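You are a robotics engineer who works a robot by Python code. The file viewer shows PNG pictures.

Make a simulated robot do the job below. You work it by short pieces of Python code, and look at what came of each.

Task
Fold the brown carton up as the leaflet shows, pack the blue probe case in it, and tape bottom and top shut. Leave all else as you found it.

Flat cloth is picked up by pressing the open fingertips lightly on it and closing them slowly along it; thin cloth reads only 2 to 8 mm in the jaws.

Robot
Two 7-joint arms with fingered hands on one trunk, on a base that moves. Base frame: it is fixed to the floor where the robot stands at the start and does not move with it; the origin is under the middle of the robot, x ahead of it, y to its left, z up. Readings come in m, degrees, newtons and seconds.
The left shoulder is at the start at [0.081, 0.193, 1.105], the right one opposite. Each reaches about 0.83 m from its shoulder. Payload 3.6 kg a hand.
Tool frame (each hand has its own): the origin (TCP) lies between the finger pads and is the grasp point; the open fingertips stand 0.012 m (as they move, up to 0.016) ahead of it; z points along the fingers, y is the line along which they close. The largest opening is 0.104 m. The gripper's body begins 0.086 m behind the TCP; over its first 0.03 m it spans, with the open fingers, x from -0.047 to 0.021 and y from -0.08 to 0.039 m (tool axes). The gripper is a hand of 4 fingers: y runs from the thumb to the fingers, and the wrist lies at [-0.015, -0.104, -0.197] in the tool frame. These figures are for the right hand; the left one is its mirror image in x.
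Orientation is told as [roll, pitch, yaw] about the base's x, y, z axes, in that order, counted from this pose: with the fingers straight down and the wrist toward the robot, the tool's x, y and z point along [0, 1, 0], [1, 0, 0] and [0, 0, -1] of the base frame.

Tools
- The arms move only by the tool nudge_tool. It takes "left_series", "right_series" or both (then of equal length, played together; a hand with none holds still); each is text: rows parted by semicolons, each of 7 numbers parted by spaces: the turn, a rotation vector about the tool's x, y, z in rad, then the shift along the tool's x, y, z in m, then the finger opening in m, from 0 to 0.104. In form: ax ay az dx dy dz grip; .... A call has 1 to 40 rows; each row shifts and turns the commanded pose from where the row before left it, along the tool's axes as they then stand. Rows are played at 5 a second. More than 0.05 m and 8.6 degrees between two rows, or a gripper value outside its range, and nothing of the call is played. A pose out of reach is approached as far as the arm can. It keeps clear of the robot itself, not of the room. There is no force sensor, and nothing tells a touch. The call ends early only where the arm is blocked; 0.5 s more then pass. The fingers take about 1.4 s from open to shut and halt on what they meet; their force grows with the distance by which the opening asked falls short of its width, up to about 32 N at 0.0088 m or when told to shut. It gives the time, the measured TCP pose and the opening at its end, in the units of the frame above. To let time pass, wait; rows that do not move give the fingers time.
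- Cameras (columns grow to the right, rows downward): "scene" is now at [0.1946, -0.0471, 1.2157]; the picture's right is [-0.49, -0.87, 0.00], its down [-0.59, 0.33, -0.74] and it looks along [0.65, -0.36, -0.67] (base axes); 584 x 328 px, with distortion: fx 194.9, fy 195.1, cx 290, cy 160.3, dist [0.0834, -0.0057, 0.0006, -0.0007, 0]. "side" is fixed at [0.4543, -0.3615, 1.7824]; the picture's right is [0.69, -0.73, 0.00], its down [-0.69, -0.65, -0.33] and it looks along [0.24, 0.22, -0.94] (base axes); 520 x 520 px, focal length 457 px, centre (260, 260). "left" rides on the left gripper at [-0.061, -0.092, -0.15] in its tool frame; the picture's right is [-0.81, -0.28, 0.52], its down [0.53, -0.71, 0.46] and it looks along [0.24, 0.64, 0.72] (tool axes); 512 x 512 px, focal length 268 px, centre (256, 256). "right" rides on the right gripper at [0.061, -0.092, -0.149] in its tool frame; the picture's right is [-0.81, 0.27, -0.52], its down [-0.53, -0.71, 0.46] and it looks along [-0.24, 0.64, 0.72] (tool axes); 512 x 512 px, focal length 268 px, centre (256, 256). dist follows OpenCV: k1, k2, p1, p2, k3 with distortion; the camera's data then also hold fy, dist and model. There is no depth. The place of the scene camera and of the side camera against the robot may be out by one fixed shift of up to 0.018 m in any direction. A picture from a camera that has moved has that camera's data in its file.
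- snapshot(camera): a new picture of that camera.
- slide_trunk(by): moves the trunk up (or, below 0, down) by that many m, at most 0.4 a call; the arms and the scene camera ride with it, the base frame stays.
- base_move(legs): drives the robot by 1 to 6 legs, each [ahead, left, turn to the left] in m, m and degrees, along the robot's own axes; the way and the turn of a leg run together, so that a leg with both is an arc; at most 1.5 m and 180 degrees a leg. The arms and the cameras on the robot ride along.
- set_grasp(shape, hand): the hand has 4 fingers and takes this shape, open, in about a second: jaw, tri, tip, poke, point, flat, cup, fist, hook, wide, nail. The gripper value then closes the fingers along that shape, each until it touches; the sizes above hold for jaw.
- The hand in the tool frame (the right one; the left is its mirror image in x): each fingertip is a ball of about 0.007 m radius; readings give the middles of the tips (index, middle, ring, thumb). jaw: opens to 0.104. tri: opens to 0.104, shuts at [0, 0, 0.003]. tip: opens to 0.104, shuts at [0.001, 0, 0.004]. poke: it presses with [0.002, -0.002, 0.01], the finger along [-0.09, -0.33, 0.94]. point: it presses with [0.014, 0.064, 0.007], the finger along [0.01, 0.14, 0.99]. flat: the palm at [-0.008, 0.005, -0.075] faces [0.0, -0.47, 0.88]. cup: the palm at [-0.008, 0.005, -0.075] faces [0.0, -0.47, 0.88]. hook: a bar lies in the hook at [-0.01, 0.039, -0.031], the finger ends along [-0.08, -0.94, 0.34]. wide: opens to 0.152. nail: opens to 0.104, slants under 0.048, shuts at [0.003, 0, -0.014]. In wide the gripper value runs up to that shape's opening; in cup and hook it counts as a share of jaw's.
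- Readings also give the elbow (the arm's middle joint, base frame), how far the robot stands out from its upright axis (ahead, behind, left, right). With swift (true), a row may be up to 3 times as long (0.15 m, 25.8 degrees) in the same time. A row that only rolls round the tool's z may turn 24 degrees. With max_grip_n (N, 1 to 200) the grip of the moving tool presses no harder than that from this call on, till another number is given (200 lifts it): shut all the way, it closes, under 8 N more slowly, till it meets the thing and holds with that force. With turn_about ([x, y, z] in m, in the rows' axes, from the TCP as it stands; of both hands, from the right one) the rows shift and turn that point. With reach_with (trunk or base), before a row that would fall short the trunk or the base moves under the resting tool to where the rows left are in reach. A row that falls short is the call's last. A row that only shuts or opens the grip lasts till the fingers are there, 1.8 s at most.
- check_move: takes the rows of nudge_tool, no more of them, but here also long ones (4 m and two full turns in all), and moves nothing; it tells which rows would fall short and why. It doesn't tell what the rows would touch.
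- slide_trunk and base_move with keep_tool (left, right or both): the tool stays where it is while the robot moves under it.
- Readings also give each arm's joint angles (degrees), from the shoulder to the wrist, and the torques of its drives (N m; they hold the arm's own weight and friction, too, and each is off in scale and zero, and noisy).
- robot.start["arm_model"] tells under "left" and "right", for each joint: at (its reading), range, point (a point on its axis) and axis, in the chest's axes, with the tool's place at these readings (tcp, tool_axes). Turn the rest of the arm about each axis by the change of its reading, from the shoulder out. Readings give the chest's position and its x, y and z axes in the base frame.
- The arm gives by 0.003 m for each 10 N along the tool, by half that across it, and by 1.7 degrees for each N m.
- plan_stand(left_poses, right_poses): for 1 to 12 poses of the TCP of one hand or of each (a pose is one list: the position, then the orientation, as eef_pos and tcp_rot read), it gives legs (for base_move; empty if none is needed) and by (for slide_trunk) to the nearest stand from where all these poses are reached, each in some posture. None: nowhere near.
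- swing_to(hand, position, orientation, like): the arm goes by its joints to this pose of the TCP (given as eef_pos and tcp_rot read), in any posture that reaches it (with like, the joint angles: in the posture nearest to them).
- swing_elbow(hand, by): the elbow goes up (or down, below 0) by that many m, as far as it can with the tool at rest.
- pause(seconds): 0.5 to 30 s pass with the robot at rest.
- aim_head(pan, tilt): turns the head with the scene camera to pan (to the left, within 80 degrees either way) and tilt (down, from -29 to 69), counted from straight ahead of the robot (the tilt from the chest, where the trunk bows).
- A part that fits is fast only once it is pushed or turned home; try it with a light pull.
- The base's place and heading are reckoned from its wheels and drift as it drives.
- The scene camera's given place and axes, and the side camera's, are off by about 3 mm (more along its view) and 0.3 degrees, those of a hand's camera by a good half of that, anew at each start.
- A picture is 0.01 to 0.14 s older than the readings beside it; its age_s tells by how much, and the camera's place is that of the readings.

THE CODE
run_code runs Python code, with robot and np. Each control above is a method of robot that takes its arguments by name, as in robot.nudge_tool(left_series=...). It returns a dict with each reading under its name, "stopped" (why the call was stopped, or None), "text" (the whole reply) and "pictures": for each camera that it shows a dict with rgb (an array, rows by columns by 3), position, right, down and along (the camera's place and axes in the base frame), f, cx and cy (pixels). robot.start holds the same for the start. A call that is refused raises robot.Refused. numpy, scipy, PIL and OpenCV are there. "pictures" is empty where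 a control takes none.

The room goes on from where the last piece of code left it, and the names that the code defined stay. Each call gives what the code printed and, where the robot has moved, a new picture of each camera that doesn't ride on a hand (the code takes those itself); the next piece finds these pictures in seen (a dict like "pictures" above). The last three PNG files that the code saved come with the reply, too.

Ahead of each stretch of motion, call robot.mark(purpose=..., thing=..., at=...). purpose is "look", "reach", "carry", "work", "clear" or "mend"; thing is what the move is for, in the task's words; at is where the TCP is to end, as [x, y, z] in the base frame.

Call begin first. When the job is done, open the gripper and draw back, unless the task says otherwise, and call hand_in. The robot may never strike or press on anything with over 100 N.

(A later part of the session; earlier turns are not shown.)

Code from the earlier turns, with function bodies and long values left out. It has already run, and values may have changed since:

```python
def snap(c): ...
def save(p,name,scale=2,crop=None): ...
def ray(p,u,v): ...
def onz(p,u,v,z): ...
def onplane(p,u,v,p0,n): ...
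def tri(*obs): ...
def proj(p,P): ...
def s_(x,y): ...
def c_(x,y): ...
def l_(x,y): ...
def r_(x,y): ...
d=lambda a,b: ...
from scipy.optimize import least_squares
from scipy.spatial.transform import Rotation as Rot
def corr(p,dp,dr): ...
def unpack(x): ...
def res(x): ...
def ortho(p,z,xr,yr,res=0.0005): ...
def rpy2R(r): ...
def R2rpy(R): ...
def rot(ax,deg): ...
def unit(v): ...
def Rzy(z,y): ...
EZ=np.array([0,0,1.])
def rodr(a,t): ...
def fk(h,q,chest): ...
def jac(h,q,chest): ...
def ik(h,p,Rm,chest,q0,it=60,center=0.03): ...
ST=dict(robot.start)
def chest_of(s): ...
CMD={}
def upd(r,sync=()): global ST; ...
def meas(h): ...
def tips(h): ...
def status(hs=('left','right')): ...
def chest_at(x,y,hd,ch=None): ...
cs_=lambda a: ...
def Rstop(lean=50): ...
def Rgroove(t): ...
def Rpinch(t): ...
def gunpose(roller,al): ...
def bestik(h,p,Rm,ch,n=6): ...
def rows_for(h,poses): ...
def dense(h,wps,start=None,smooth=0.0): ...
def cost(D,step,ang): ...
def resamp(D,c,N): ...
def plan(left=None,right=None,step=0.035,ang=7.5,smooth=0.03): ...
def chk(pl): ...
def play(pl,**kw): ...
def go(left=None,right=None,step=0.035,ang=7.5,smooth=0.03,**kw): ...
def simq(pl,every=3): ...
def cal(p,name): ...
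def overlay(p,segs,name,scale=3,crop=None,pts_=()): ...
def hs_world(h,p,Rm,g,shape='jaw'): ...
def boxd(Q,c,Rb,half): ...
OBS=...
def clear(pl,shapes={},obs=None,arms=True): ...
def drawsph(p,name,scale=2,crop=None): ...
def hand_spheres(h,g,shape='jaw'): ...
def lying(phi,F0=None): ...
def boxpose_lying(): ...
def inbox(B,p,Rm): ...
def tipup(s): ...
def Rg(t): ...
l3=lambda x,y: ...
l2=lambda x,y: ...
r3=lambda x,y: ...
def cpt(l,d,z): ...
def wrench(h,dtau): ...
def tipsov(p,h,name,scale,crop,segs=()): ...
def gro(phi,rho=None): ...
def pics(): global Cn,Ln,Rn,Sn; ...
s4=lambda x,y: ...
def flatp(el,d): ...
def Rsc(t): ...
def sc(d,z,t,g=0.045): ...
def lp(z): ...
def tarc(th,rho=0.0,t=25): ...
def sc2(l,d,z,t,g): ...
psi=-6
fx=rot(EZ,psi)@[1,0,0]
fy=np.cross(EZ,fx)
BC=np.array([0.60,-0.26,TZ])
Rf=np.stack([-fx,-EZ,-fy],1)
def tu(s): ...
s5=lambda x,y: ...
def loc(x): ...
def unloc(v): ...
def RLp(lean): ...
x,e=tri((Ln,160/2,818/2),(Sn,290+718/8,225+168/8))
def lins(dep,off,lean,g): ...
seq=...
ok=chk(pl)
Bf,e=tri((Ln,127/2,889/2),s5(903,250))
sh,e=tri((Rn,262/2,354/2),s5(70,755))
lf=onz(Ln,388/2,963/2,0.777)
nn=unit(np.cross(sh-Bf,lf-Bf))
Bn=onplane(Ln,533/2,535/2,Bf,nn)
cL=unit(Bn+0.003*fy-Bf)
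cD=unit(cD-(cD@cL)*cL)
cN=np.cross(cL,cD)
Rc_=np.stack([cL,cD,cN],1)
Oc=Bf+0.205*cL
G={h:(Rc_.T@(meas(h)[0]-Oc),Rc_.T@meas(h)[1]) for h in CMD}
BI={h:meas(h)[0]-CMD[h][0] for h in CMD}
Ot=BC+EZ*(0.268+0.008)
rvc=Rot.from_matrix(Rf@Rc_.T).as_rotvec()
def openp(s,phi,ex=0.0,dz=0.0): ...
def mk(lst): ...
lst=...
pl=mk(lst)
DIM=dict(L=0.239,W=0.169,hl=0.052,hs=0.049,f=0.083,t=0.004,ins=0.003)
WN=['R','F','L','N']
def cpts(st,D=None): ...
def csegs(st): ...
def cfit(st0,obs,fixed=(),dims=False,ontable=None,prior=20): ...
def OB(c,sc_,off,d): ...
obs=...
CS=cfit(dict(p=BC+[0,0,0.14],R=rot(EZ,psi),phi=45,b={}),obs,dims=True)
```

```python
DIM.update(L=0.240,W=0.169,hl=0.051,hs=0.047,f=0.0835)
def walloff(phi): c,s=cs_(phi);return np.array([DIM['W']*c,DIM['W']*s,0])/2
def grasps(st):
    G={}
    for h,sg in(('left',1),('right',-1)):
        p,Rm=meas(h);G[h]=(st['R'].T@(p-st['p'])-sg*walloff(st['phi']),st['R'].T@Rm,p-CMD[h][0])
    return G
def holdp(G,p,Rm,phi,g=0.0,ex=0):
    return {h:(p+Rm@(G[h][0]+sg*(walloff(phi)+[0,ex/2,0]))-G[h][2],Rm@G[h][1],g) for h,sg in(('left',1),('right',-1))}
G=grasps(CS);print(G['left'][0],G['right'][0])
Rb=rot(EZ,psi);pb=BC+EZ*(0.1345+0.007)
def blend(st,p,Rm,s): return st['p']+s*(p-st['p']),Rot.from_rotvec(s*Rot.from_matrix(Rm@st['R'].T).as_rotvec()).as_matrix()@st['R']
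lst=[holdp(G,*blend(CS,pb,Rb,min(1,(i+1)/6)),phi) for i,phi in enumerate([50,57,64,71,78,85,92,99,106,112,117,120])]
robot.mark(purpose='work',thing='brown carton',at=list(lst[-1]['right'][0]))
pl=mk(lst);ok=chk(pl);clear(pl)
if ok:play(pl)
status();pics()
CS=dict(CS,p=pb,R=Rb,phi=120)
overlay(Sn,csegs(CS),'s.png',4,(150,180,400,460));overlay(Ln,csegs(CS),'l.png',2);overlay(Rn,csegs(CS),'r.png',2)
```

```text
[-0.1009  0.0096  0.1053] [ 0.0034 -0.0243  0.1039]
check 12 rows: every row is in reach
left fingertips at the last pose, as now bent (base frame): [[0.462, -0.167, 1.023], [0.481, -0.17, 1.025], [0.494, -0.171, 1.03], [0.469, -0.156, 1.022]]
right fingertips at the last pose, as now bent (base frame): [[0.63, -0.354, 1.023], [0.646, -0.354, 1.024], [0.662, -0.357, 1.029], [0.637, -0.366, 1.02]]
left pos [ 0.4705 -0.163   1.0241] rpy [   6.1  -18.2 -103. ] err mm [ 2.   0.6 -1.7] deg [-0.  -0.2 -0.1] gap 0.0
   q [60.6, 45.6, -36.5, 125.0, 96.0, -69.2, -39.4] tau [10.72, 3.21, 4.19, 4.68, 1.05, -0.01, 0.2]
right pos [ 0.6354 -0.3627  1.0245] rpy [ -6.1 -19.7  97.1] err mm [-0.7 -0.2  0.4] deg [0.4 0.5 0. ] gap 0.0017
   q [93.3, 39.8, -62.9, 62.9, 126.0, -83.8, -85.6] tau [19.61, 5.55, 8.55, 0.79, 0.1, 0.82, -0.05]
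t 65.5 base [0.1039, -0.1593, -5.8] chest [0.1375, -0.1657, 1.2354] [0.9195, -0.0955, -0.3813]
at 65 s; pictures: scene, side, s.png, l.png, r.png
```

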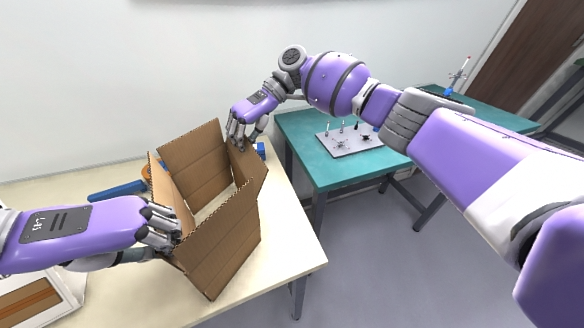

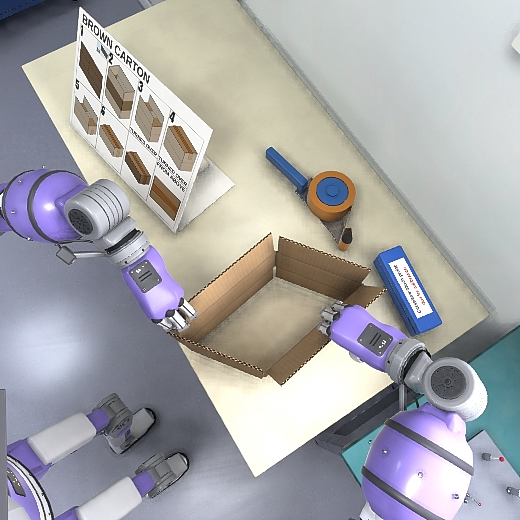

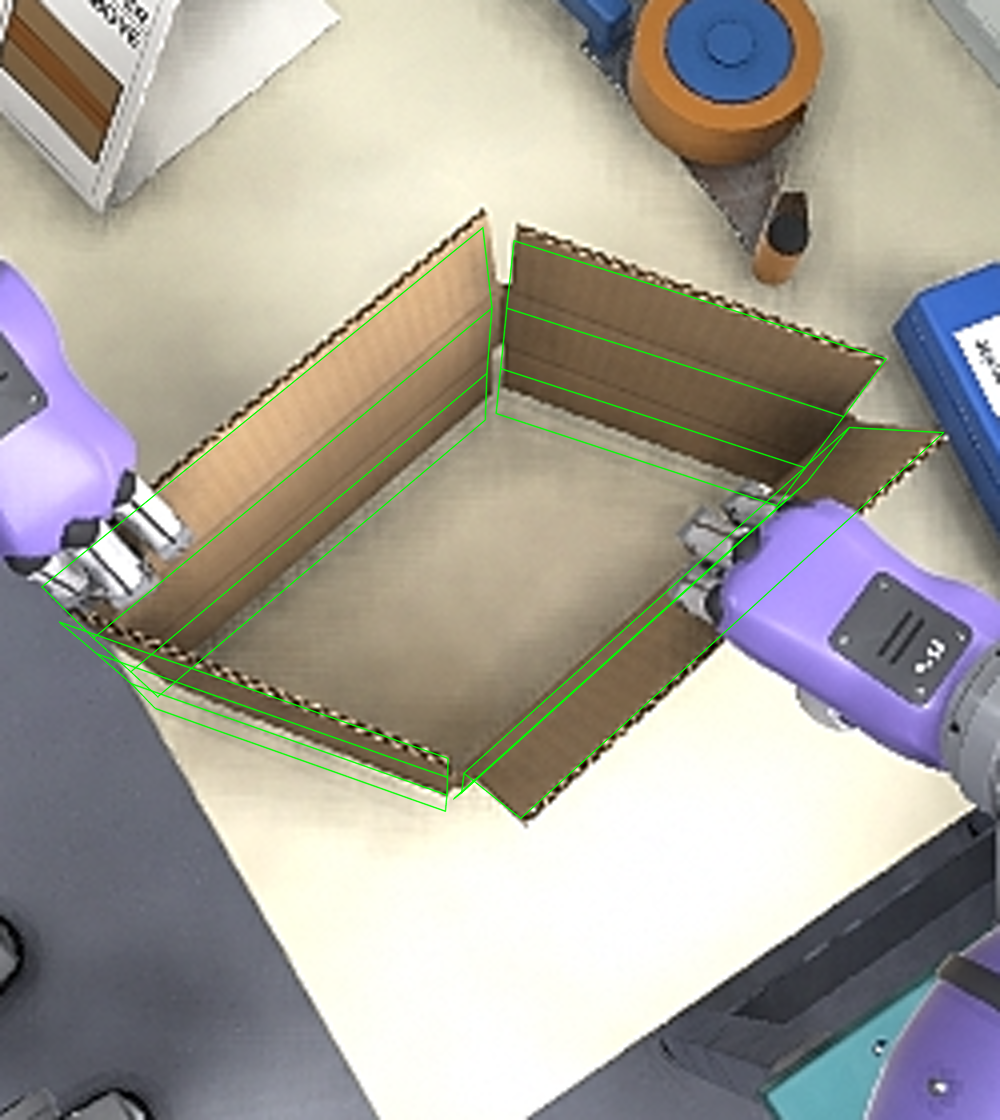

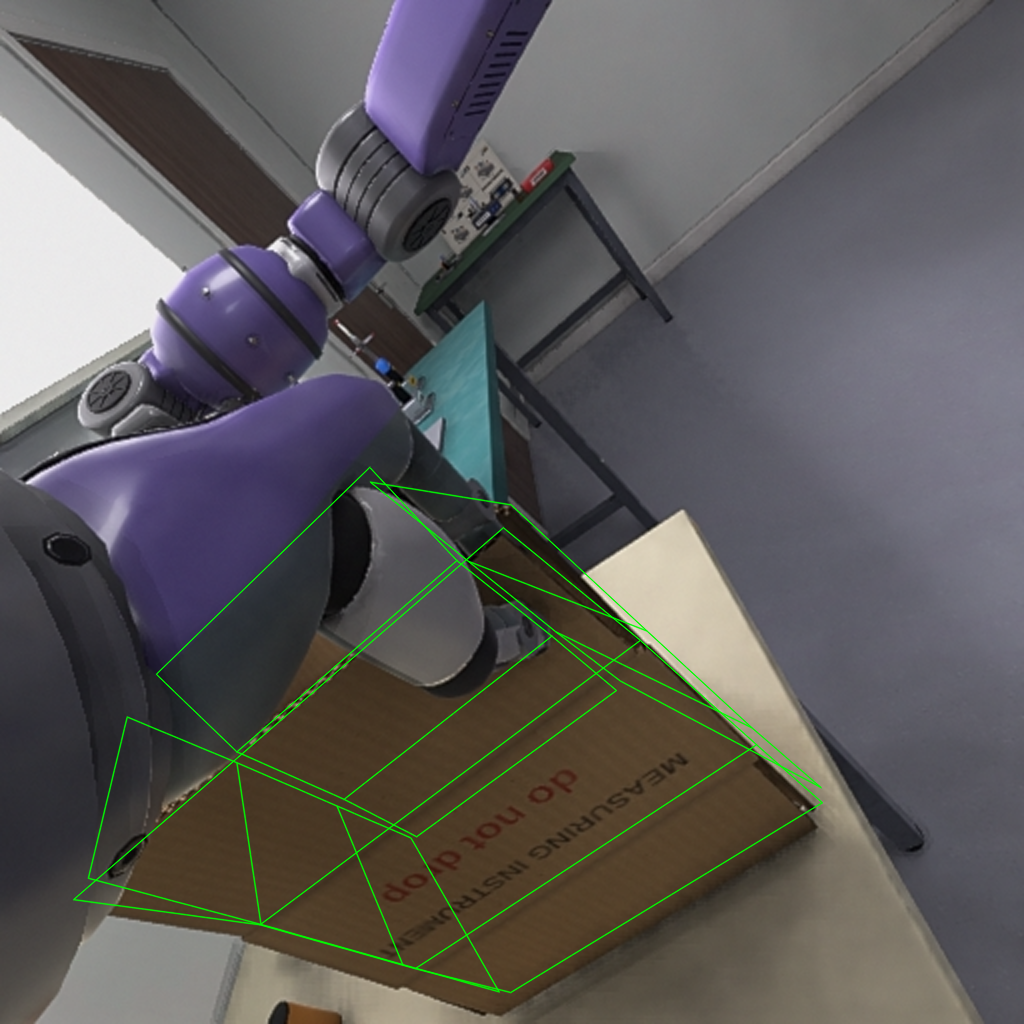

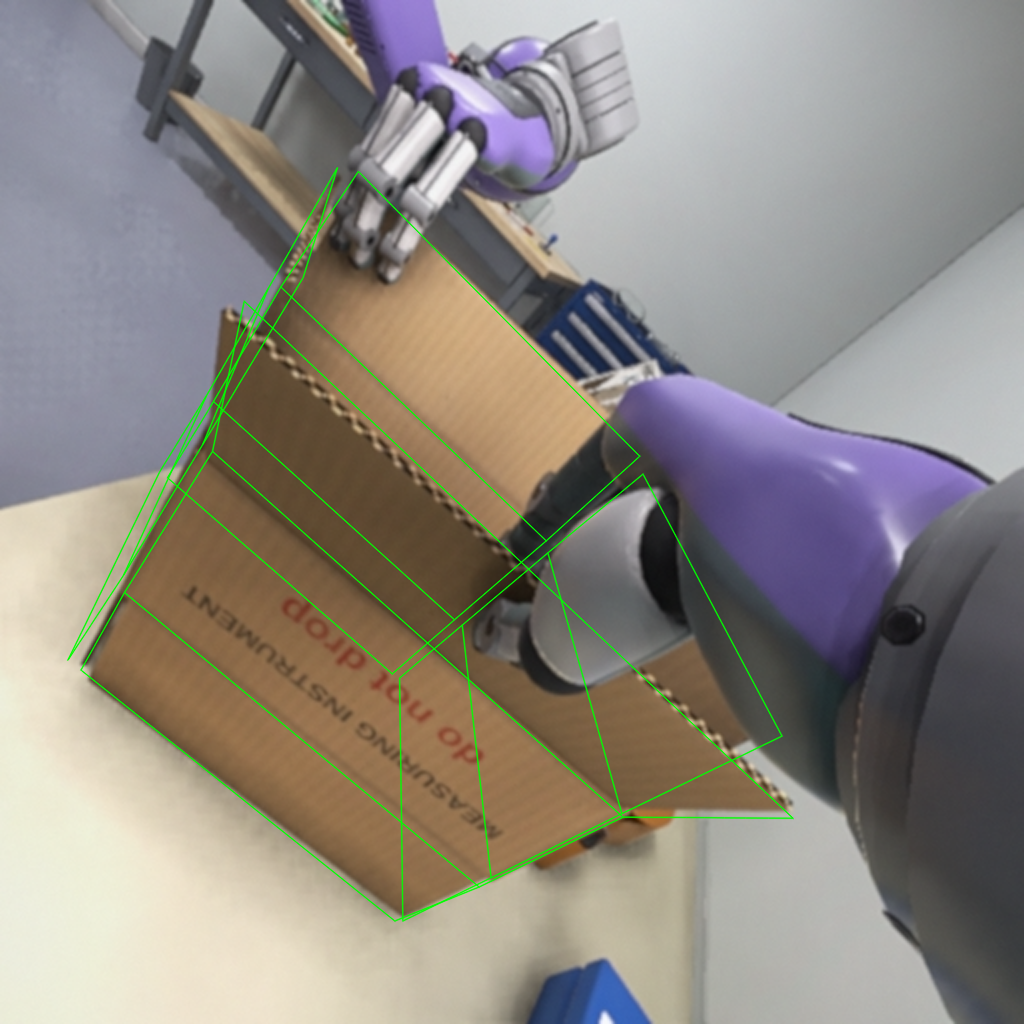

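```python
lst=[holdp(G,pb+dz*EZ,Rb,phi) for phi,dz in[(114,0),(107,0),(100,-0.001),(95,-0.003),(92,-0.005),(92,-0.007)]]
e=holdp(G,pb-0.007*EZ,Rb,92);e['right']=(e['right'][0],e['right'][1],0.02);lst.append(e);lst.append(e)
robot.mark(purpose='work',thing='brown carton',at=list(lst[-1]['right'][0]))
pl=mk(lst);ok=chk(pl)
if ok:play(pl)
status();pics()
CS=dict(CS,p=pb-0.007*EZ,R=Rb,phi=90)
overlay(Sn,csegs(CS),'s.png',4,(150,180,400,460));save(Ln,'l.png',2);save(Rn,'r.png',2)
```

```text
check 8 rows: every row is in reach
left fingertips at the last pose, as now bent (base frame): [[0.502, -0.16, 1.016], [0.517, -0.162, 1.017], [0.535, -0.163, 1.022], [0.509, -0.149, 1.015]]
right fingertips at the last pose, as now bent (base frame): [[0.59, -0.361, 1.016], [0.606, -0.362, 1.017], [0.622, -0.364, 1.022], [0.597, -0.373, 1.013]]
left pos [ 0.5078 -0.1564  1.0229] rpy [   5.9  -18.3 -102.8] err mm [-1.   0.1  4.1] deg [-0.1 -0.   0.1] gap 0.0
   q [63.2, 43.4, -36.3, 116.0, 98.7, -72.0, -45.4] tau [9.25, 4.32, 2.83, 2.3, -0.72, -0.13, -0.15]
right pos [ 0.5953 -0.3704  1.0173] rpy [ -6.4 -19.4  96.9] err mm [-0.5 -0.8  0.2] deg [ 0.2  0.2 -0.3] gap 0.0206
   q [88.3, 47.7, -61.1, 76.3, 126.5, -79.7, -82.7] tau [16.7, 4.7, 8.46, 1.09, 0.64, 0.16, 0.13]
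t 68.5 base [0.1038, -0.1593, -5.8] chest [0.1359, -0.1656, 1.2345] [0.9198, -0.0955, -0.3805]
at 69 s; pictures: scene, side, s.png, l.png, r.png
```

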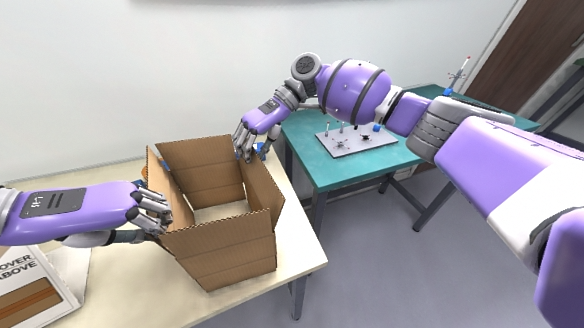

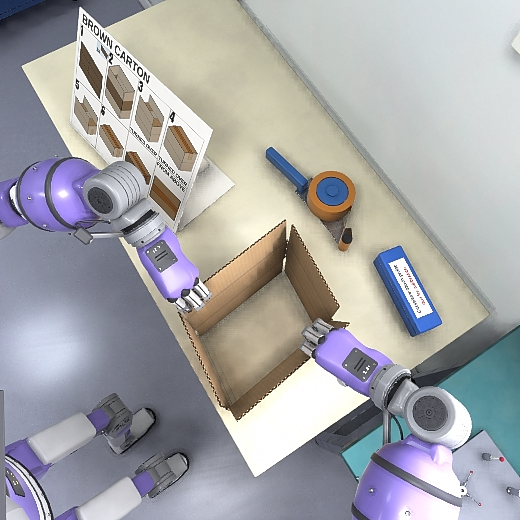

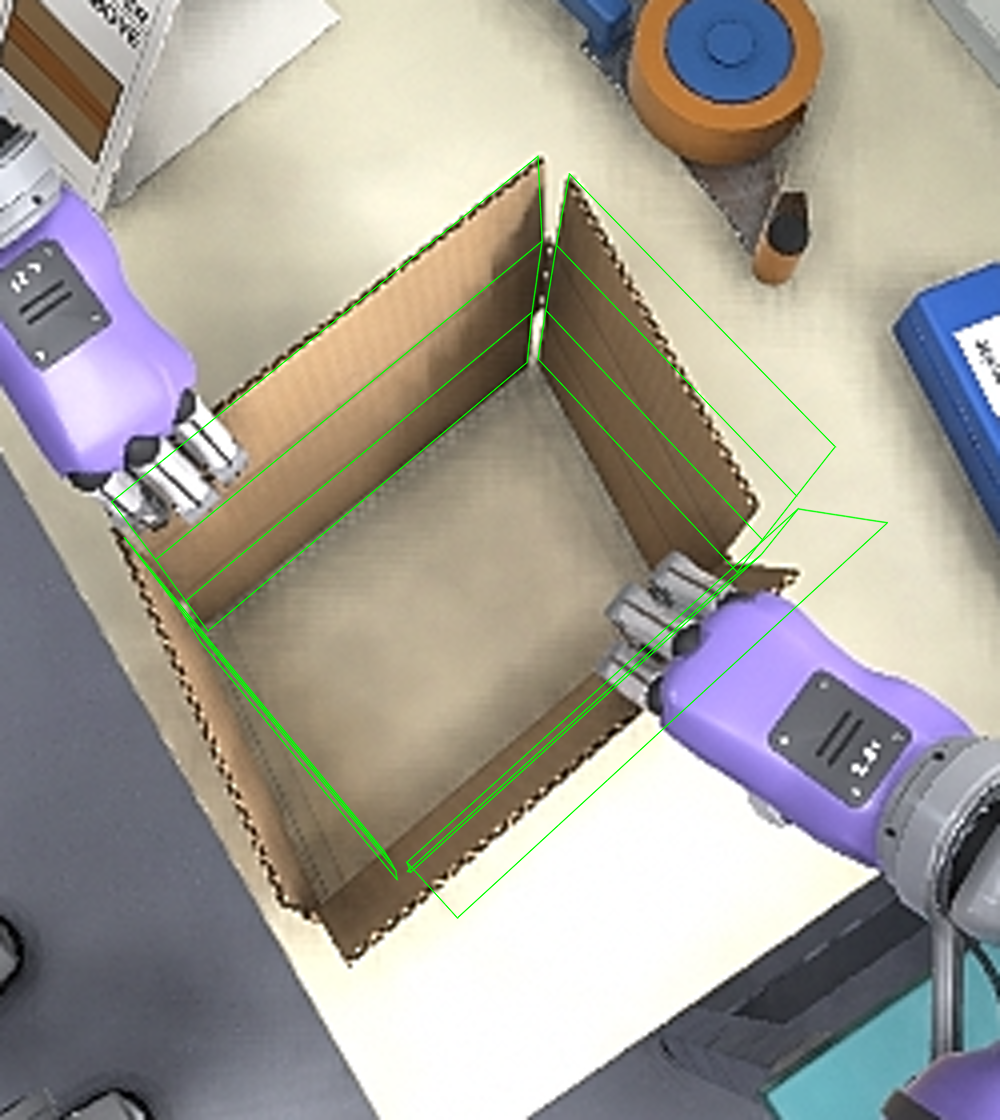

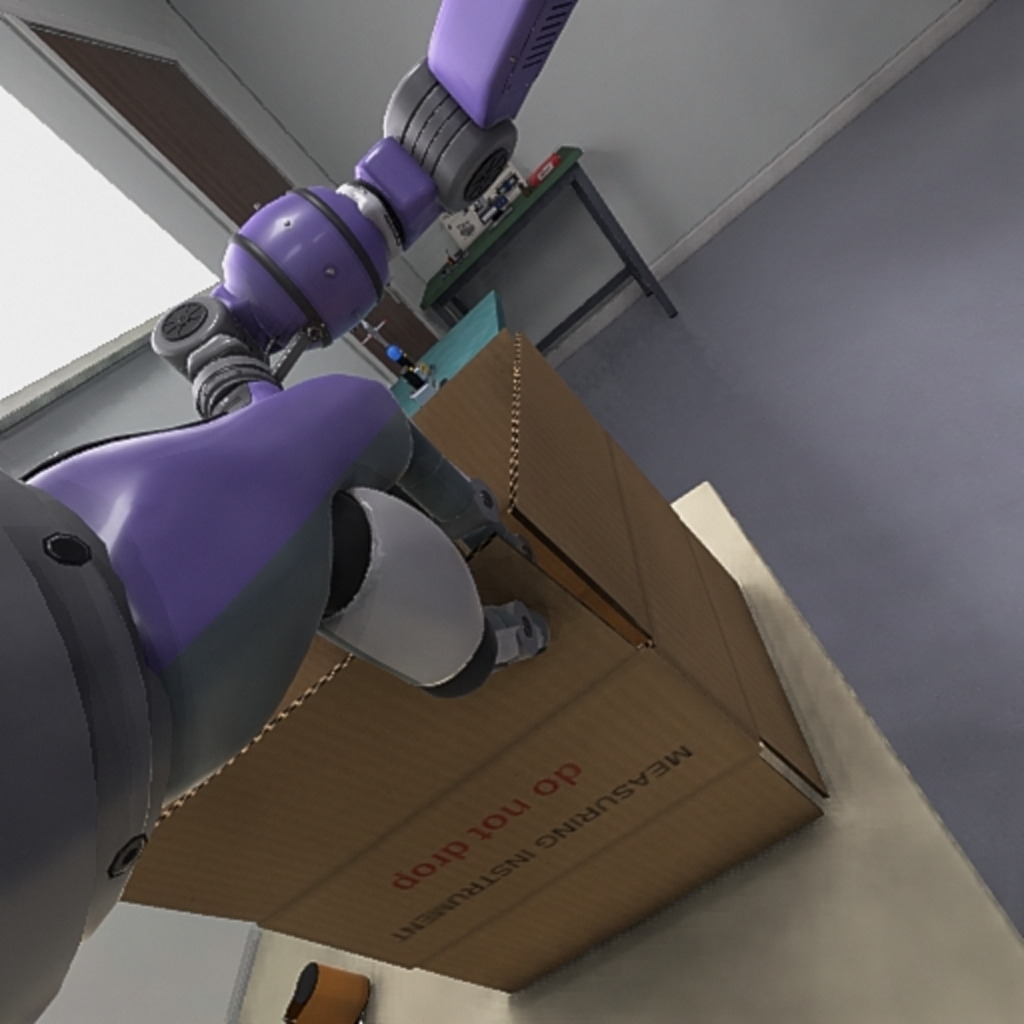

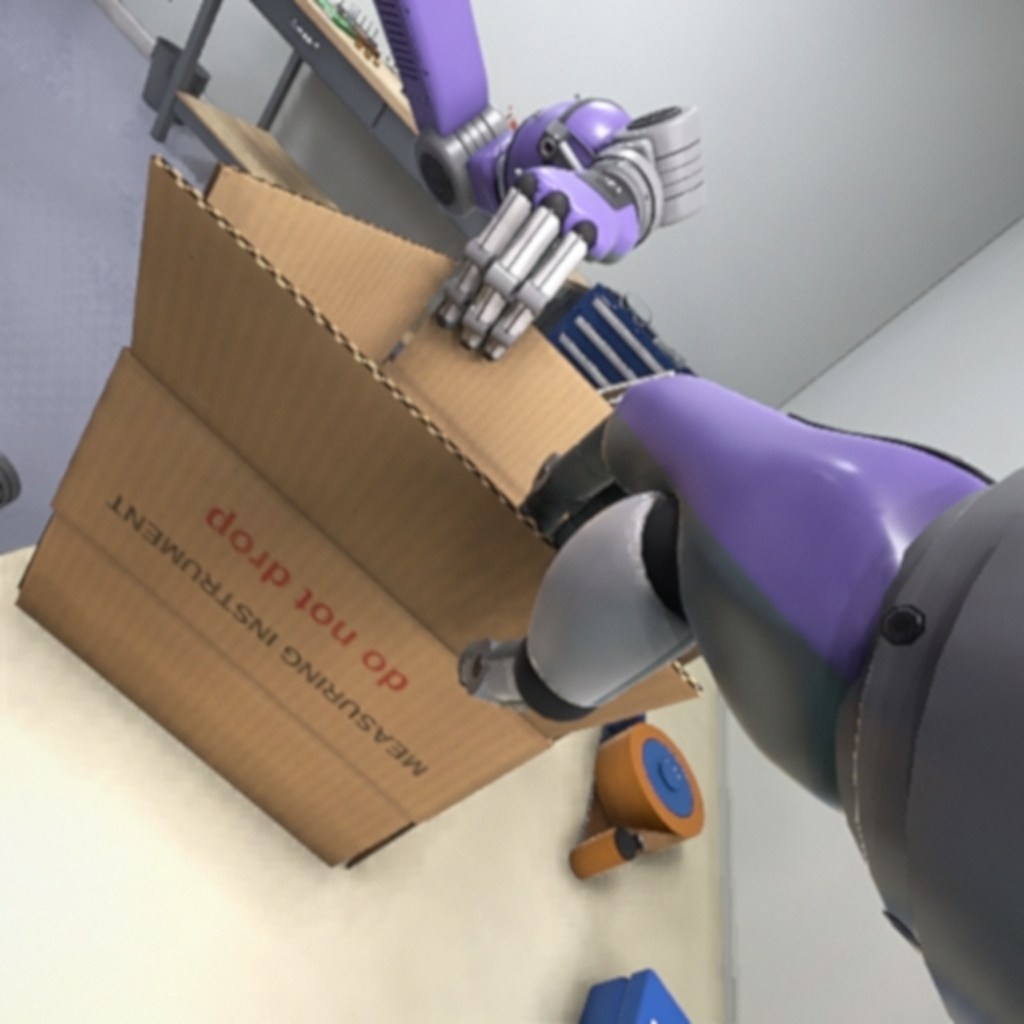

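```python
obs=OB(Sn,4,(150,180),dict(Lu0=(540,157),Fu1=(569,177),Fu0=(757,508),Ru1=(798,575),Ru0=(351,963),Nu1=(281,903),Nu0=(117,532)))
obs+=OB(Ln,2,(0,0),dict(Nu0=(512,510),Nu1=(519,333),Nd1=(738,582),Nd0=(829,796),Ld1=(822,813),Ld0=(512,991),Luh1=(638,647),Ldh1=(757,750),Luh0=(260,921)))
obs+=OB(Rn,2,(0,0),dict(Ru0=(153,157),Ru1=(700,694),Ruh0=(132,352),Rdh0=(55,514),Rd0=(17,602),Rd1=(334,866),Ruh1=(549,739),Nu1=(221,166)))
CS=cfit(dict(CS,phi=75),obs)
q=cpts(CS)
def flap_pt(st,w,un,along,dep):
    q=cpts(st);a,b=q[f'{w}{un}0'],q[f'{w}{un}1'];dn=unit(q[f'{w}{un}h0']-a);d=unit(b-a);n=np.cross(d,-dn)*(1 if un=='u' else -1)
    return (a+b)/2+along*d+dep*dn-n*0.002,d,dn,n
for h,w in(('left','L'),('right','R')):
    c,d,dn,n=flap_pt(CS,w,'u',0,0);v=meas(h)[0]-c;print(h,v@d,v@dn,v@n,n)
```

```text
p [ 0.576  -0.2552  0.9159] loc [-0.0244  0.0022  0.9159] rpy [-0.1  0.5 -7. ] phi 76.8 {'Ru': 17.6, 'Rd': -3.1, 'Fu': 1.2, 'Fd': 0.0, 'Lu': 6.5, 'Ld': -1.6, 'Nu': 0.2, 'Nd': 1.4}
res px [('Ru0', 2.6), ('Nu1', 2.5), ('Nu0', 3.4), ('Luh1', 3.1), ('Ldh1', 2.6), ('Luh0', 3.4), ('Ru1', 5.2), ('Rdh0', 2.0), ('Ruh1', 2.5)] rms 2.09 lowest 0.7801
left 0.09995971891920157 0.027771176488635193 0.0008888374689105698 [ 0.1203  0.9859 -0.1161]
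right 0.05169329154560764 0.02704655999383925 0.013377789930113642 [-0.119  -0.9463 -0.3006]
at 69 s; pictures: none, as the robot has not moved
```

```python
cR,dR,dnR,nR=flap_pt(CS,'R','u',0.0,0.031);cLf,dL,dnL,nL=flap_pt(CS,'L','u',0.01,0.031)
pr,Rr,_=CMD['right'];plf,Rl,_=CMD['left']
BLf=np.array([0,0,-0.001])
sr=[(pr+(cR-pr)*s+nR*0.004*(1-s),Rr,g) for s,g in[(0.3,0.025),(0.6,0.025),(0.9,0.02),(1,0.01)]]+[(cR,Rr,0.0)]*8
sl=[(plf+0.003*EZ*min(1,i/2),Rl,0.0) for i in range(1,6)]+[(plf+0.003*EZ,Rl,0.02)]+[(plf+0.003*EZ+(cLf-plf-0.003*EZ)*s,Rl,g) for s,g in[(0.1,0.025),(0.4,0.025),(0.7,0.025),(0.95,0.02),(1,0.01),(1,0.0)]]
robot.mark(purpose='reach',thing='brown carton',at=list(cLf))
pl={'left':sl,'right':sr};ok=chk(pl);clear(pl)
if ok:play(pl)
status();print(ST['left_fingertips'],ST['right_fingertips']);pics()
overlay(Sn,csegs(CS),'s.png',4,(150,180,400,460));save(Ln,'l.png',2);save(Rn,'r.png',2)
```

```text
check 12 rows: every row is in reach
left fingertips at the last pose, as now bent (base frame): [[0.589, -0.172, 1.016], [0.608, -0.174, 1.018], [0.623, -0.176, 1.023], [0.597, -0.161, 1.015]]
right fingertips at the last pose, as now bent (base frame): [[0.538, -0.33, 1.02], [0.555, -0.331, 1.022], [0.571, -0.331, 1.027], [0.548, -0.366, 1.009]]
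left pos [ 0.5951 -0.1684  1.0196] rpy [   6.   -18.3 -102.9] err mm [-1.8  0.2  0.6] deg [-0.1 -0.1 -0. ] gap 0.0096
   q [72.6, 33.3, -38.8, 93.0, 98.8, -77.8, -56.1] tau [15.89, 2.71, 5.67, 4.18, 0.49, 0.49, 0.09]
right pos [ 0.5466 -0.351   1.0196] rpy [ -6.4 -19.6  96.8] err mm [ 0.9 -0.8  1.6] deg [ 0.4  0.2 -0.4] gap 0.0066
   q [84.4, 55.7, -61.2, 93.0, 127.3, -71.9, -77.4] tau [12.92, 5.84, 7.7, 0.93, 0.22, -0.34, 0.07]
t 73.2 base [0.1038, -0.1593, -5.8] chest [0.1372, -0.1651, 1.2346] [0.9202, -0.0956, -0.3797]
[[-0.0021, 0.01, 0.0033], [0.0108, 0.0101, 0.0026], [0.0287, 0.0113, 0.0006], [0.0002, -0.0019, -0.0015]] [[0.0087, 0.012, 0.0043], [-0.0112, 0.008, 0.0011], [-0.0281, 0.0057, -0.0006], [0.0039, -0.0016, 0.0002]]
at 73 s; pictures: scene, side, s.png, l.png, r.png
```

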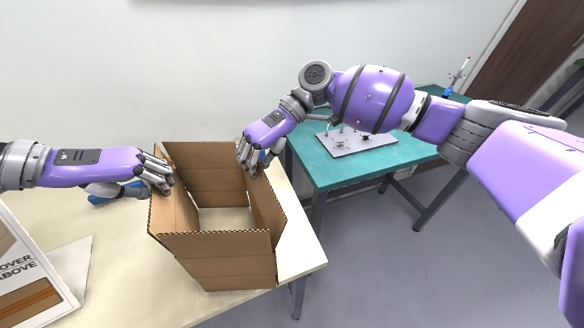

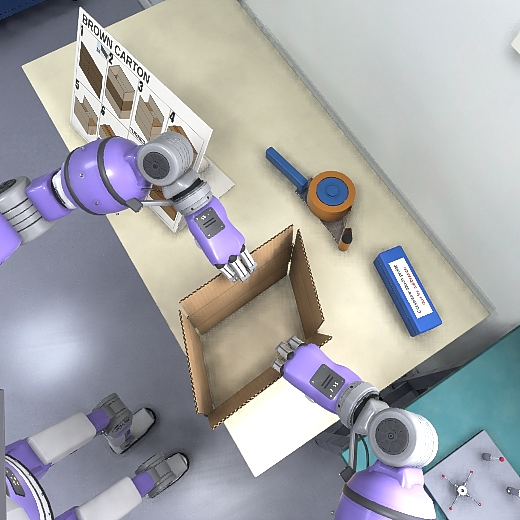

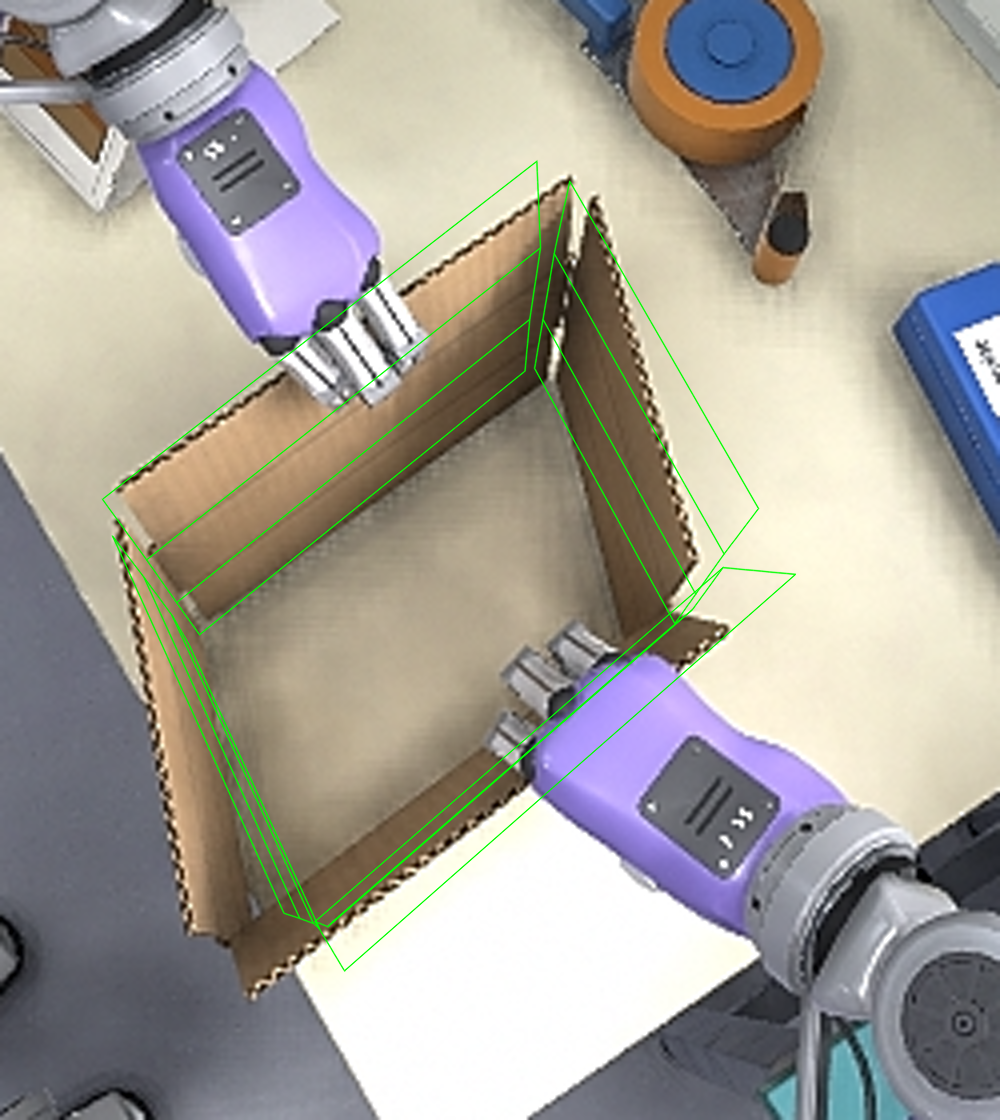

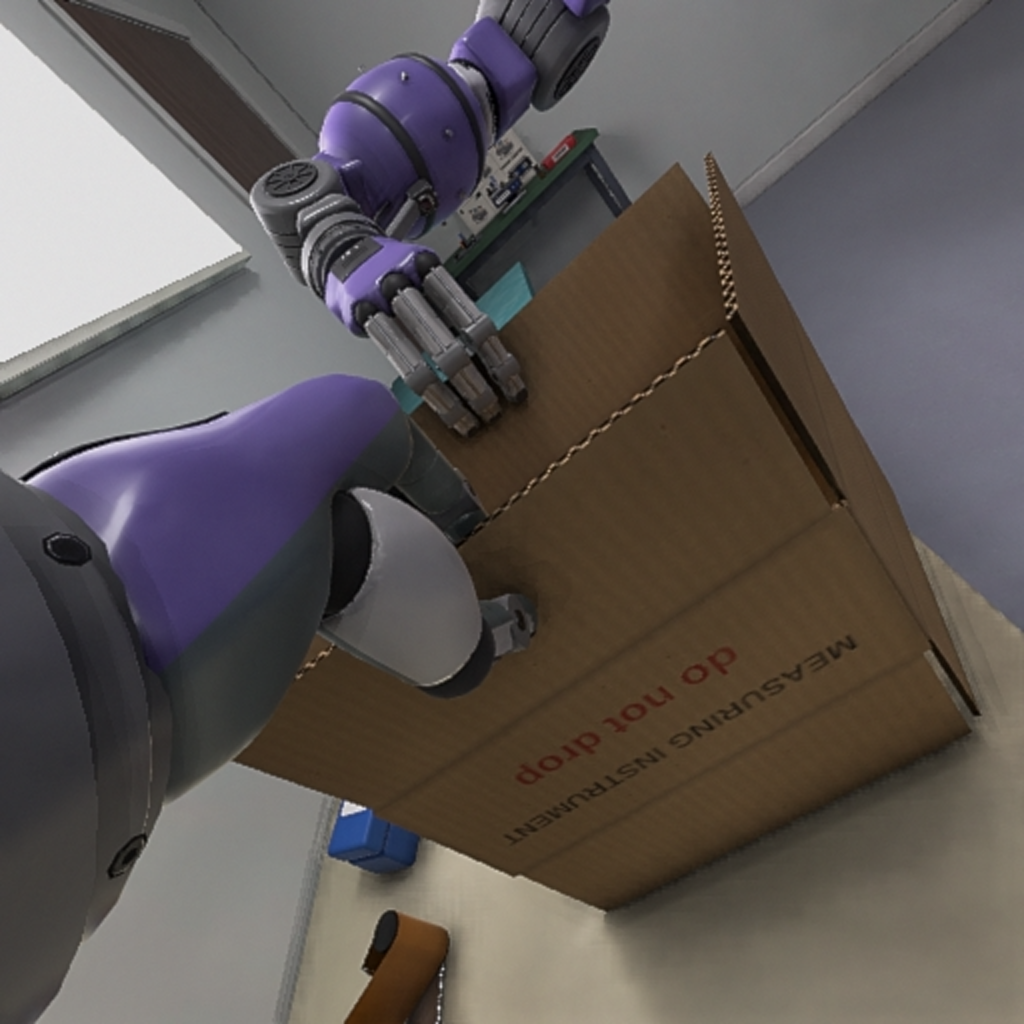

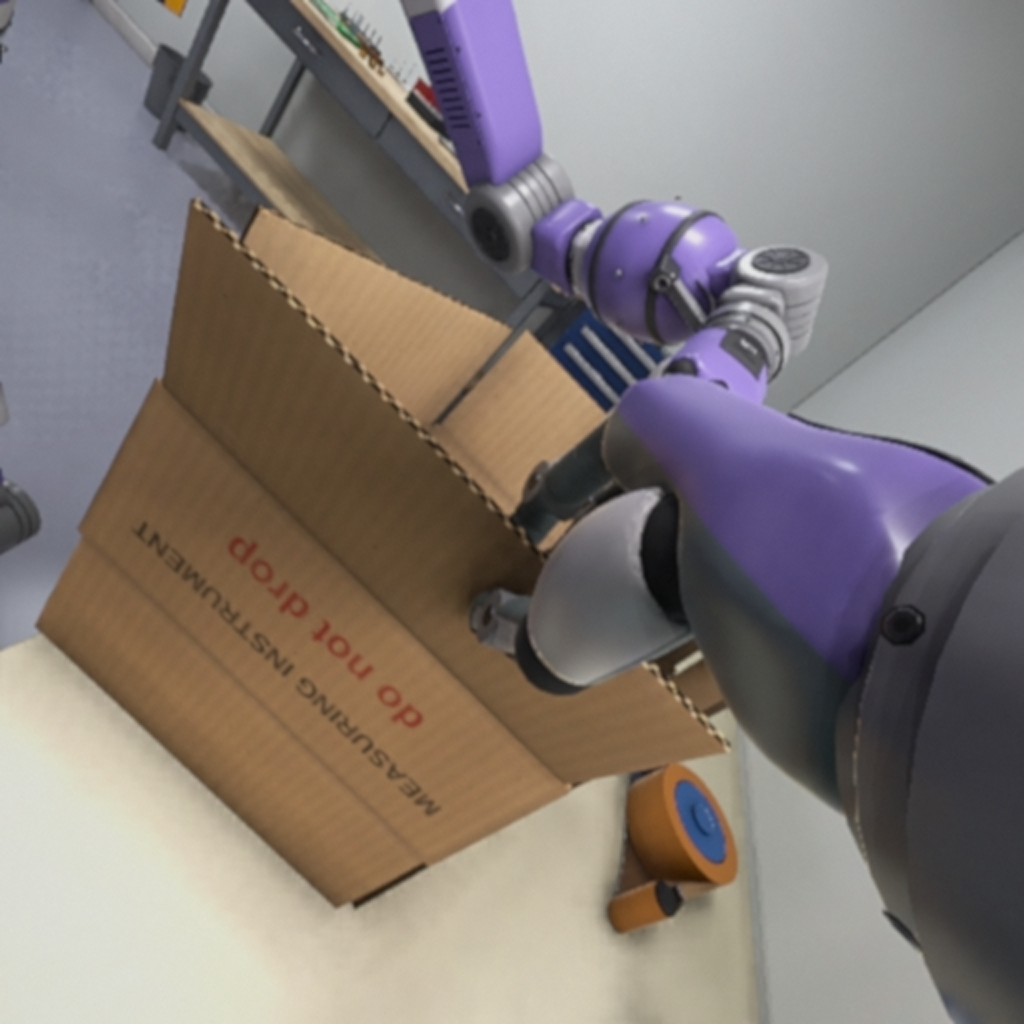

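```python
obs=OB(Sn,4,(150,180),dict(Lu0=(571,178),Fu1=(593,201),Fu0=(694,562),Ru1=(728,630),Ru0=(249,997),Nu1=(190,932),Nu0=(119,521),Lu1=(115,492)))
obs+=OB(Ln,2,(0,0),dict(Nu0=(733,316),Nu1=(710,154),Ru0=(678,162),Lu1=(723,335),Lu0=(235,760),Nd0=(978,713),Ld1=(970,731),Ld0=(606,910),Luh1=(835,505),Ldh1=(925,653),Luh0=(381,809)))
obs+=OB(Rn,2,(0,0),dict(Ru0=(193,202),Ru1=(727,748),Ruh0=(163,385),Rdh0=(83,535),Rd0=(35,626),Rd1=(337,906),Ruh1=(566,787),Nu1=(257,208)))
CS=cfit(dict(CS,phi=68),obs)
G=grasps(CS);print(G['left'][0],G['right'][0])
pb=BC+EZ*(0.136+0.008)+0.01*fx
phis=[75,83,91,99,107,115,123,130,137,143,148,152,155]
lst=[holdp(G,*blend(CS,pb,Rb,min(1,(i+1)/3)),phi) for i,phi in enumerate(phis)]
pl=mk(lst);ok=chk(pl);clear(pl)
q=cpts(dict(CS,p=pb,R=Rb,phi=155));print(max(v[0] for v in q.values()),min(v[0] for v in q.values()),boxd(np.array(list(q.values())),*OBS['case']).min())
```

```text
p [ 0.5612 -0.2521  0.916 ] loc [-0.0394  0.0038  0.916 ] rpy [  0.1   0.6 -10.4] phi 66.4 {'Ru': 17.1, 'Rd': -1.1, 'Fu': 0.1, 'Fd': 0.0, 'Lu': 4.6, 'Ld': -1.8, 'Nu': 0.3, 'Nd': -0.4}
res px [('Ru0', 1.6), ('Nu1', 1.9), ('Nu0', 3.3), ('Lu1', 1.8), ('Lu0', 12.9), ('Nd0', 1.9), ('Ld1', 1.9), ('Luh1', 4.1), ('Luh0', 3.4), ('Ru0', 1.8), ('Ru1', 4.7), ('Rd0', 2.5)] rms 3.13 lowest 0.7801
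[-0.0167  0.0112  0.1037] [ 0.0363 -0.0223  0.1038]
check 13 rows: right hand would fall short: row 9, 10, 11, 13 (row 9: the arm is stretched; short by 0.009 m and 0.0 degrees; the last pose is in reach with the trunk moved by -0.05 m; with reach_with the robot looks for a place from which the rows are in reach)
left fingertips at the last pose, as now bent (base frame): [[0.52, -0.214, 1.026], [0.533, -0.216, 1.028], [0.55, -0.217, 1.033], [0.524, -0.201, 1.026]]
right fingertips at the last pose, as now bent (base frame): [[0.705, -0.318, 1.024], [0.725, -0.32, 1.027], [0.741, -0.319, 1.03], [0.711, -0.331, 1.024]]
0.8002799195977897 0.4194884752839415 0.07693457959205535
at 73 s; pictures: scene, side
```

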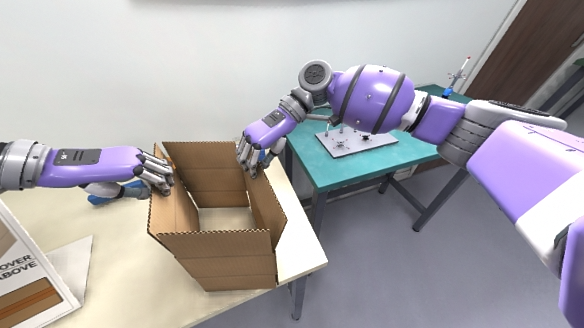

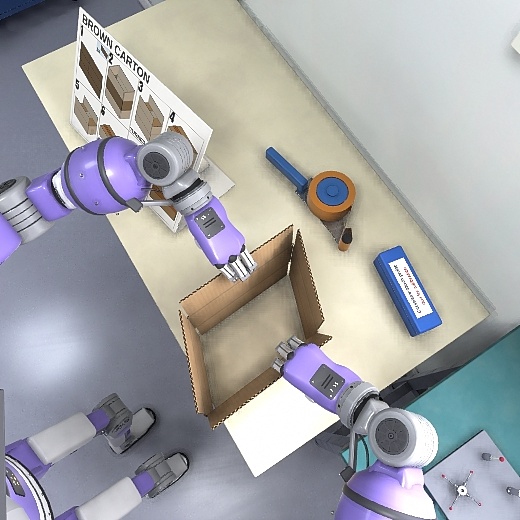

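```python
pb=BC+EZ*(0.136+0.008)
phis=[75,84,93,102,111,120,129,137,144,150,154,154]
lst=[holdp(G,*blend(CS,pb-0.055*fx,Rb,min(1,(i+1)/3)),phi) for i,phi in enumerate(phis)]
robot.mark(purpose='work',thing='brown carton',at=list(lst[-1]['right'][0]))
pl=mk(lst);ok=chk(pl);clear(pl)
if ok:
    play(pl);status();pics();overlay(Sn,csegs(dict(CS,p=pb-0.055*fx,R=Rb,phi=154)),'s.png',4,(150,180,400,460))
    lst=[holdp(G,pb+dx*fx+dz*EZ,Rb,phi) for phi,dx,dz in[(145,-0.05,0),(134,-0.04,0),(123,-0.03,0),(112,-0.02,0),(102,-0.01,0),(95,-0.003,-0.001),(91,0,-0.003),(90,0,-0.006),(90,0,-0.007)]]
    pl=mk(lst)
    if chk(pl):play(pl)
    status();pics();CS=dict(CS,p=pb-0.007*EZ,R=Rb,phi=90);overlay(Sn,csegs(CS),'s2.png',4,(150,180,400,460));overlay(Ln,csegs(CS),'l.png',2)
```

```text
check 12 rows: every row is in reach
left fingertips at the last pose, as now bent (base frame): [[0.457, -0.205, 1.026], [0.469, -0.208, 1.028], [0.486, -0.209, 1.032], [0.46, -0.193, 1.026]]
right fingertips at the last pose, as now bent (base frame): [[0.64, -0.313, 1.024], [0.659, -0.314, 1.027], [0.676, -0.314, 1.03], [0.646, -0.325, 1.024]]
left pos [ 0.4616 -0.1958  1.026 ] rpy [  6.9 -18.4 -98.1] err mm [ 1.5  1.  -0.1] deg [-0.1 -0.3  0.6] gap 0.0047
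   q [61.5, 42.1, -40.4, 129.3, 84.9, -65.8, -27.7] tau [9.16, 2.14, 3.15, 6.01, 1.46, 0.08, 0.2]
right pos [ 0.6482 -0.3229  1.0246] rpy [ -6.7 -19.4 101.8] err mm [-1.6  1.3 -0.6] deg [0.  0.3 0.5] gap 0.0062
   q [94.8, 32.1, -63.3, 56.7, 124.2, -86.0, -88.0] tau [21.1, 4.33, 8.77, 0.76, 0.34, 1.37, -0.04]
t 76.1 base [0.1039, -0.1593, -5.8] chest [0.1364, -0.1654, 1.2366] [0.9208, -0.0956, -0.3782]
check 9 rows: every row is in reach
left fingertips at the last pose, as now bent (base frame): [[0.584, -0.172, 1.017], [0.605, -0.17, 1.02], [0.621, -0.169, 1.024], [0.591, -0.159, 1.018]]
right fingertips at the last pose, as now bent (base frame): [[0.615, -0.361, 1.017], [0.632, -0.359, 1.02], [0.65, -0.357, 1.023], [0.623, -0.373, 1.017]]
left pos [ 0.5948 -0.1622  1.0208] rpy [  6.7 -18.4 -98.6] err mm [-0.4  1.1  1.7] deg [-0.1 -0.1  0.1] gap 0.0044
   q [70.6, 36.2, -38.2, 97.8, 96.9, -73.8, -51.8] tau [12.37, 5.09, 4.18, 3.58, -0.09, -0.16, 0.11]
right pos [ 0.6231 -0.3679  1.0187] rpy [ -6.9 -19.5 101.5] err mm [-0.9  1.3  0.5] deg [0.1 0.1 0.1] gap 0.0064
   q [92.9, 40.0, -63.3, 62.1, 126.9, -86.9, -89.8] tau [17.98, 4.52, 6.78, 0.6, 0.11, -0.22, 0.01]
t 78.4 base [0.1038, -0.1593, -5.8] chest [0.137, -0.1654, 1.2359] [0.9199, -0.0955, -0.3803]
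at 78 s; pictures: scene, side, s.png, s2.png, l.png
```

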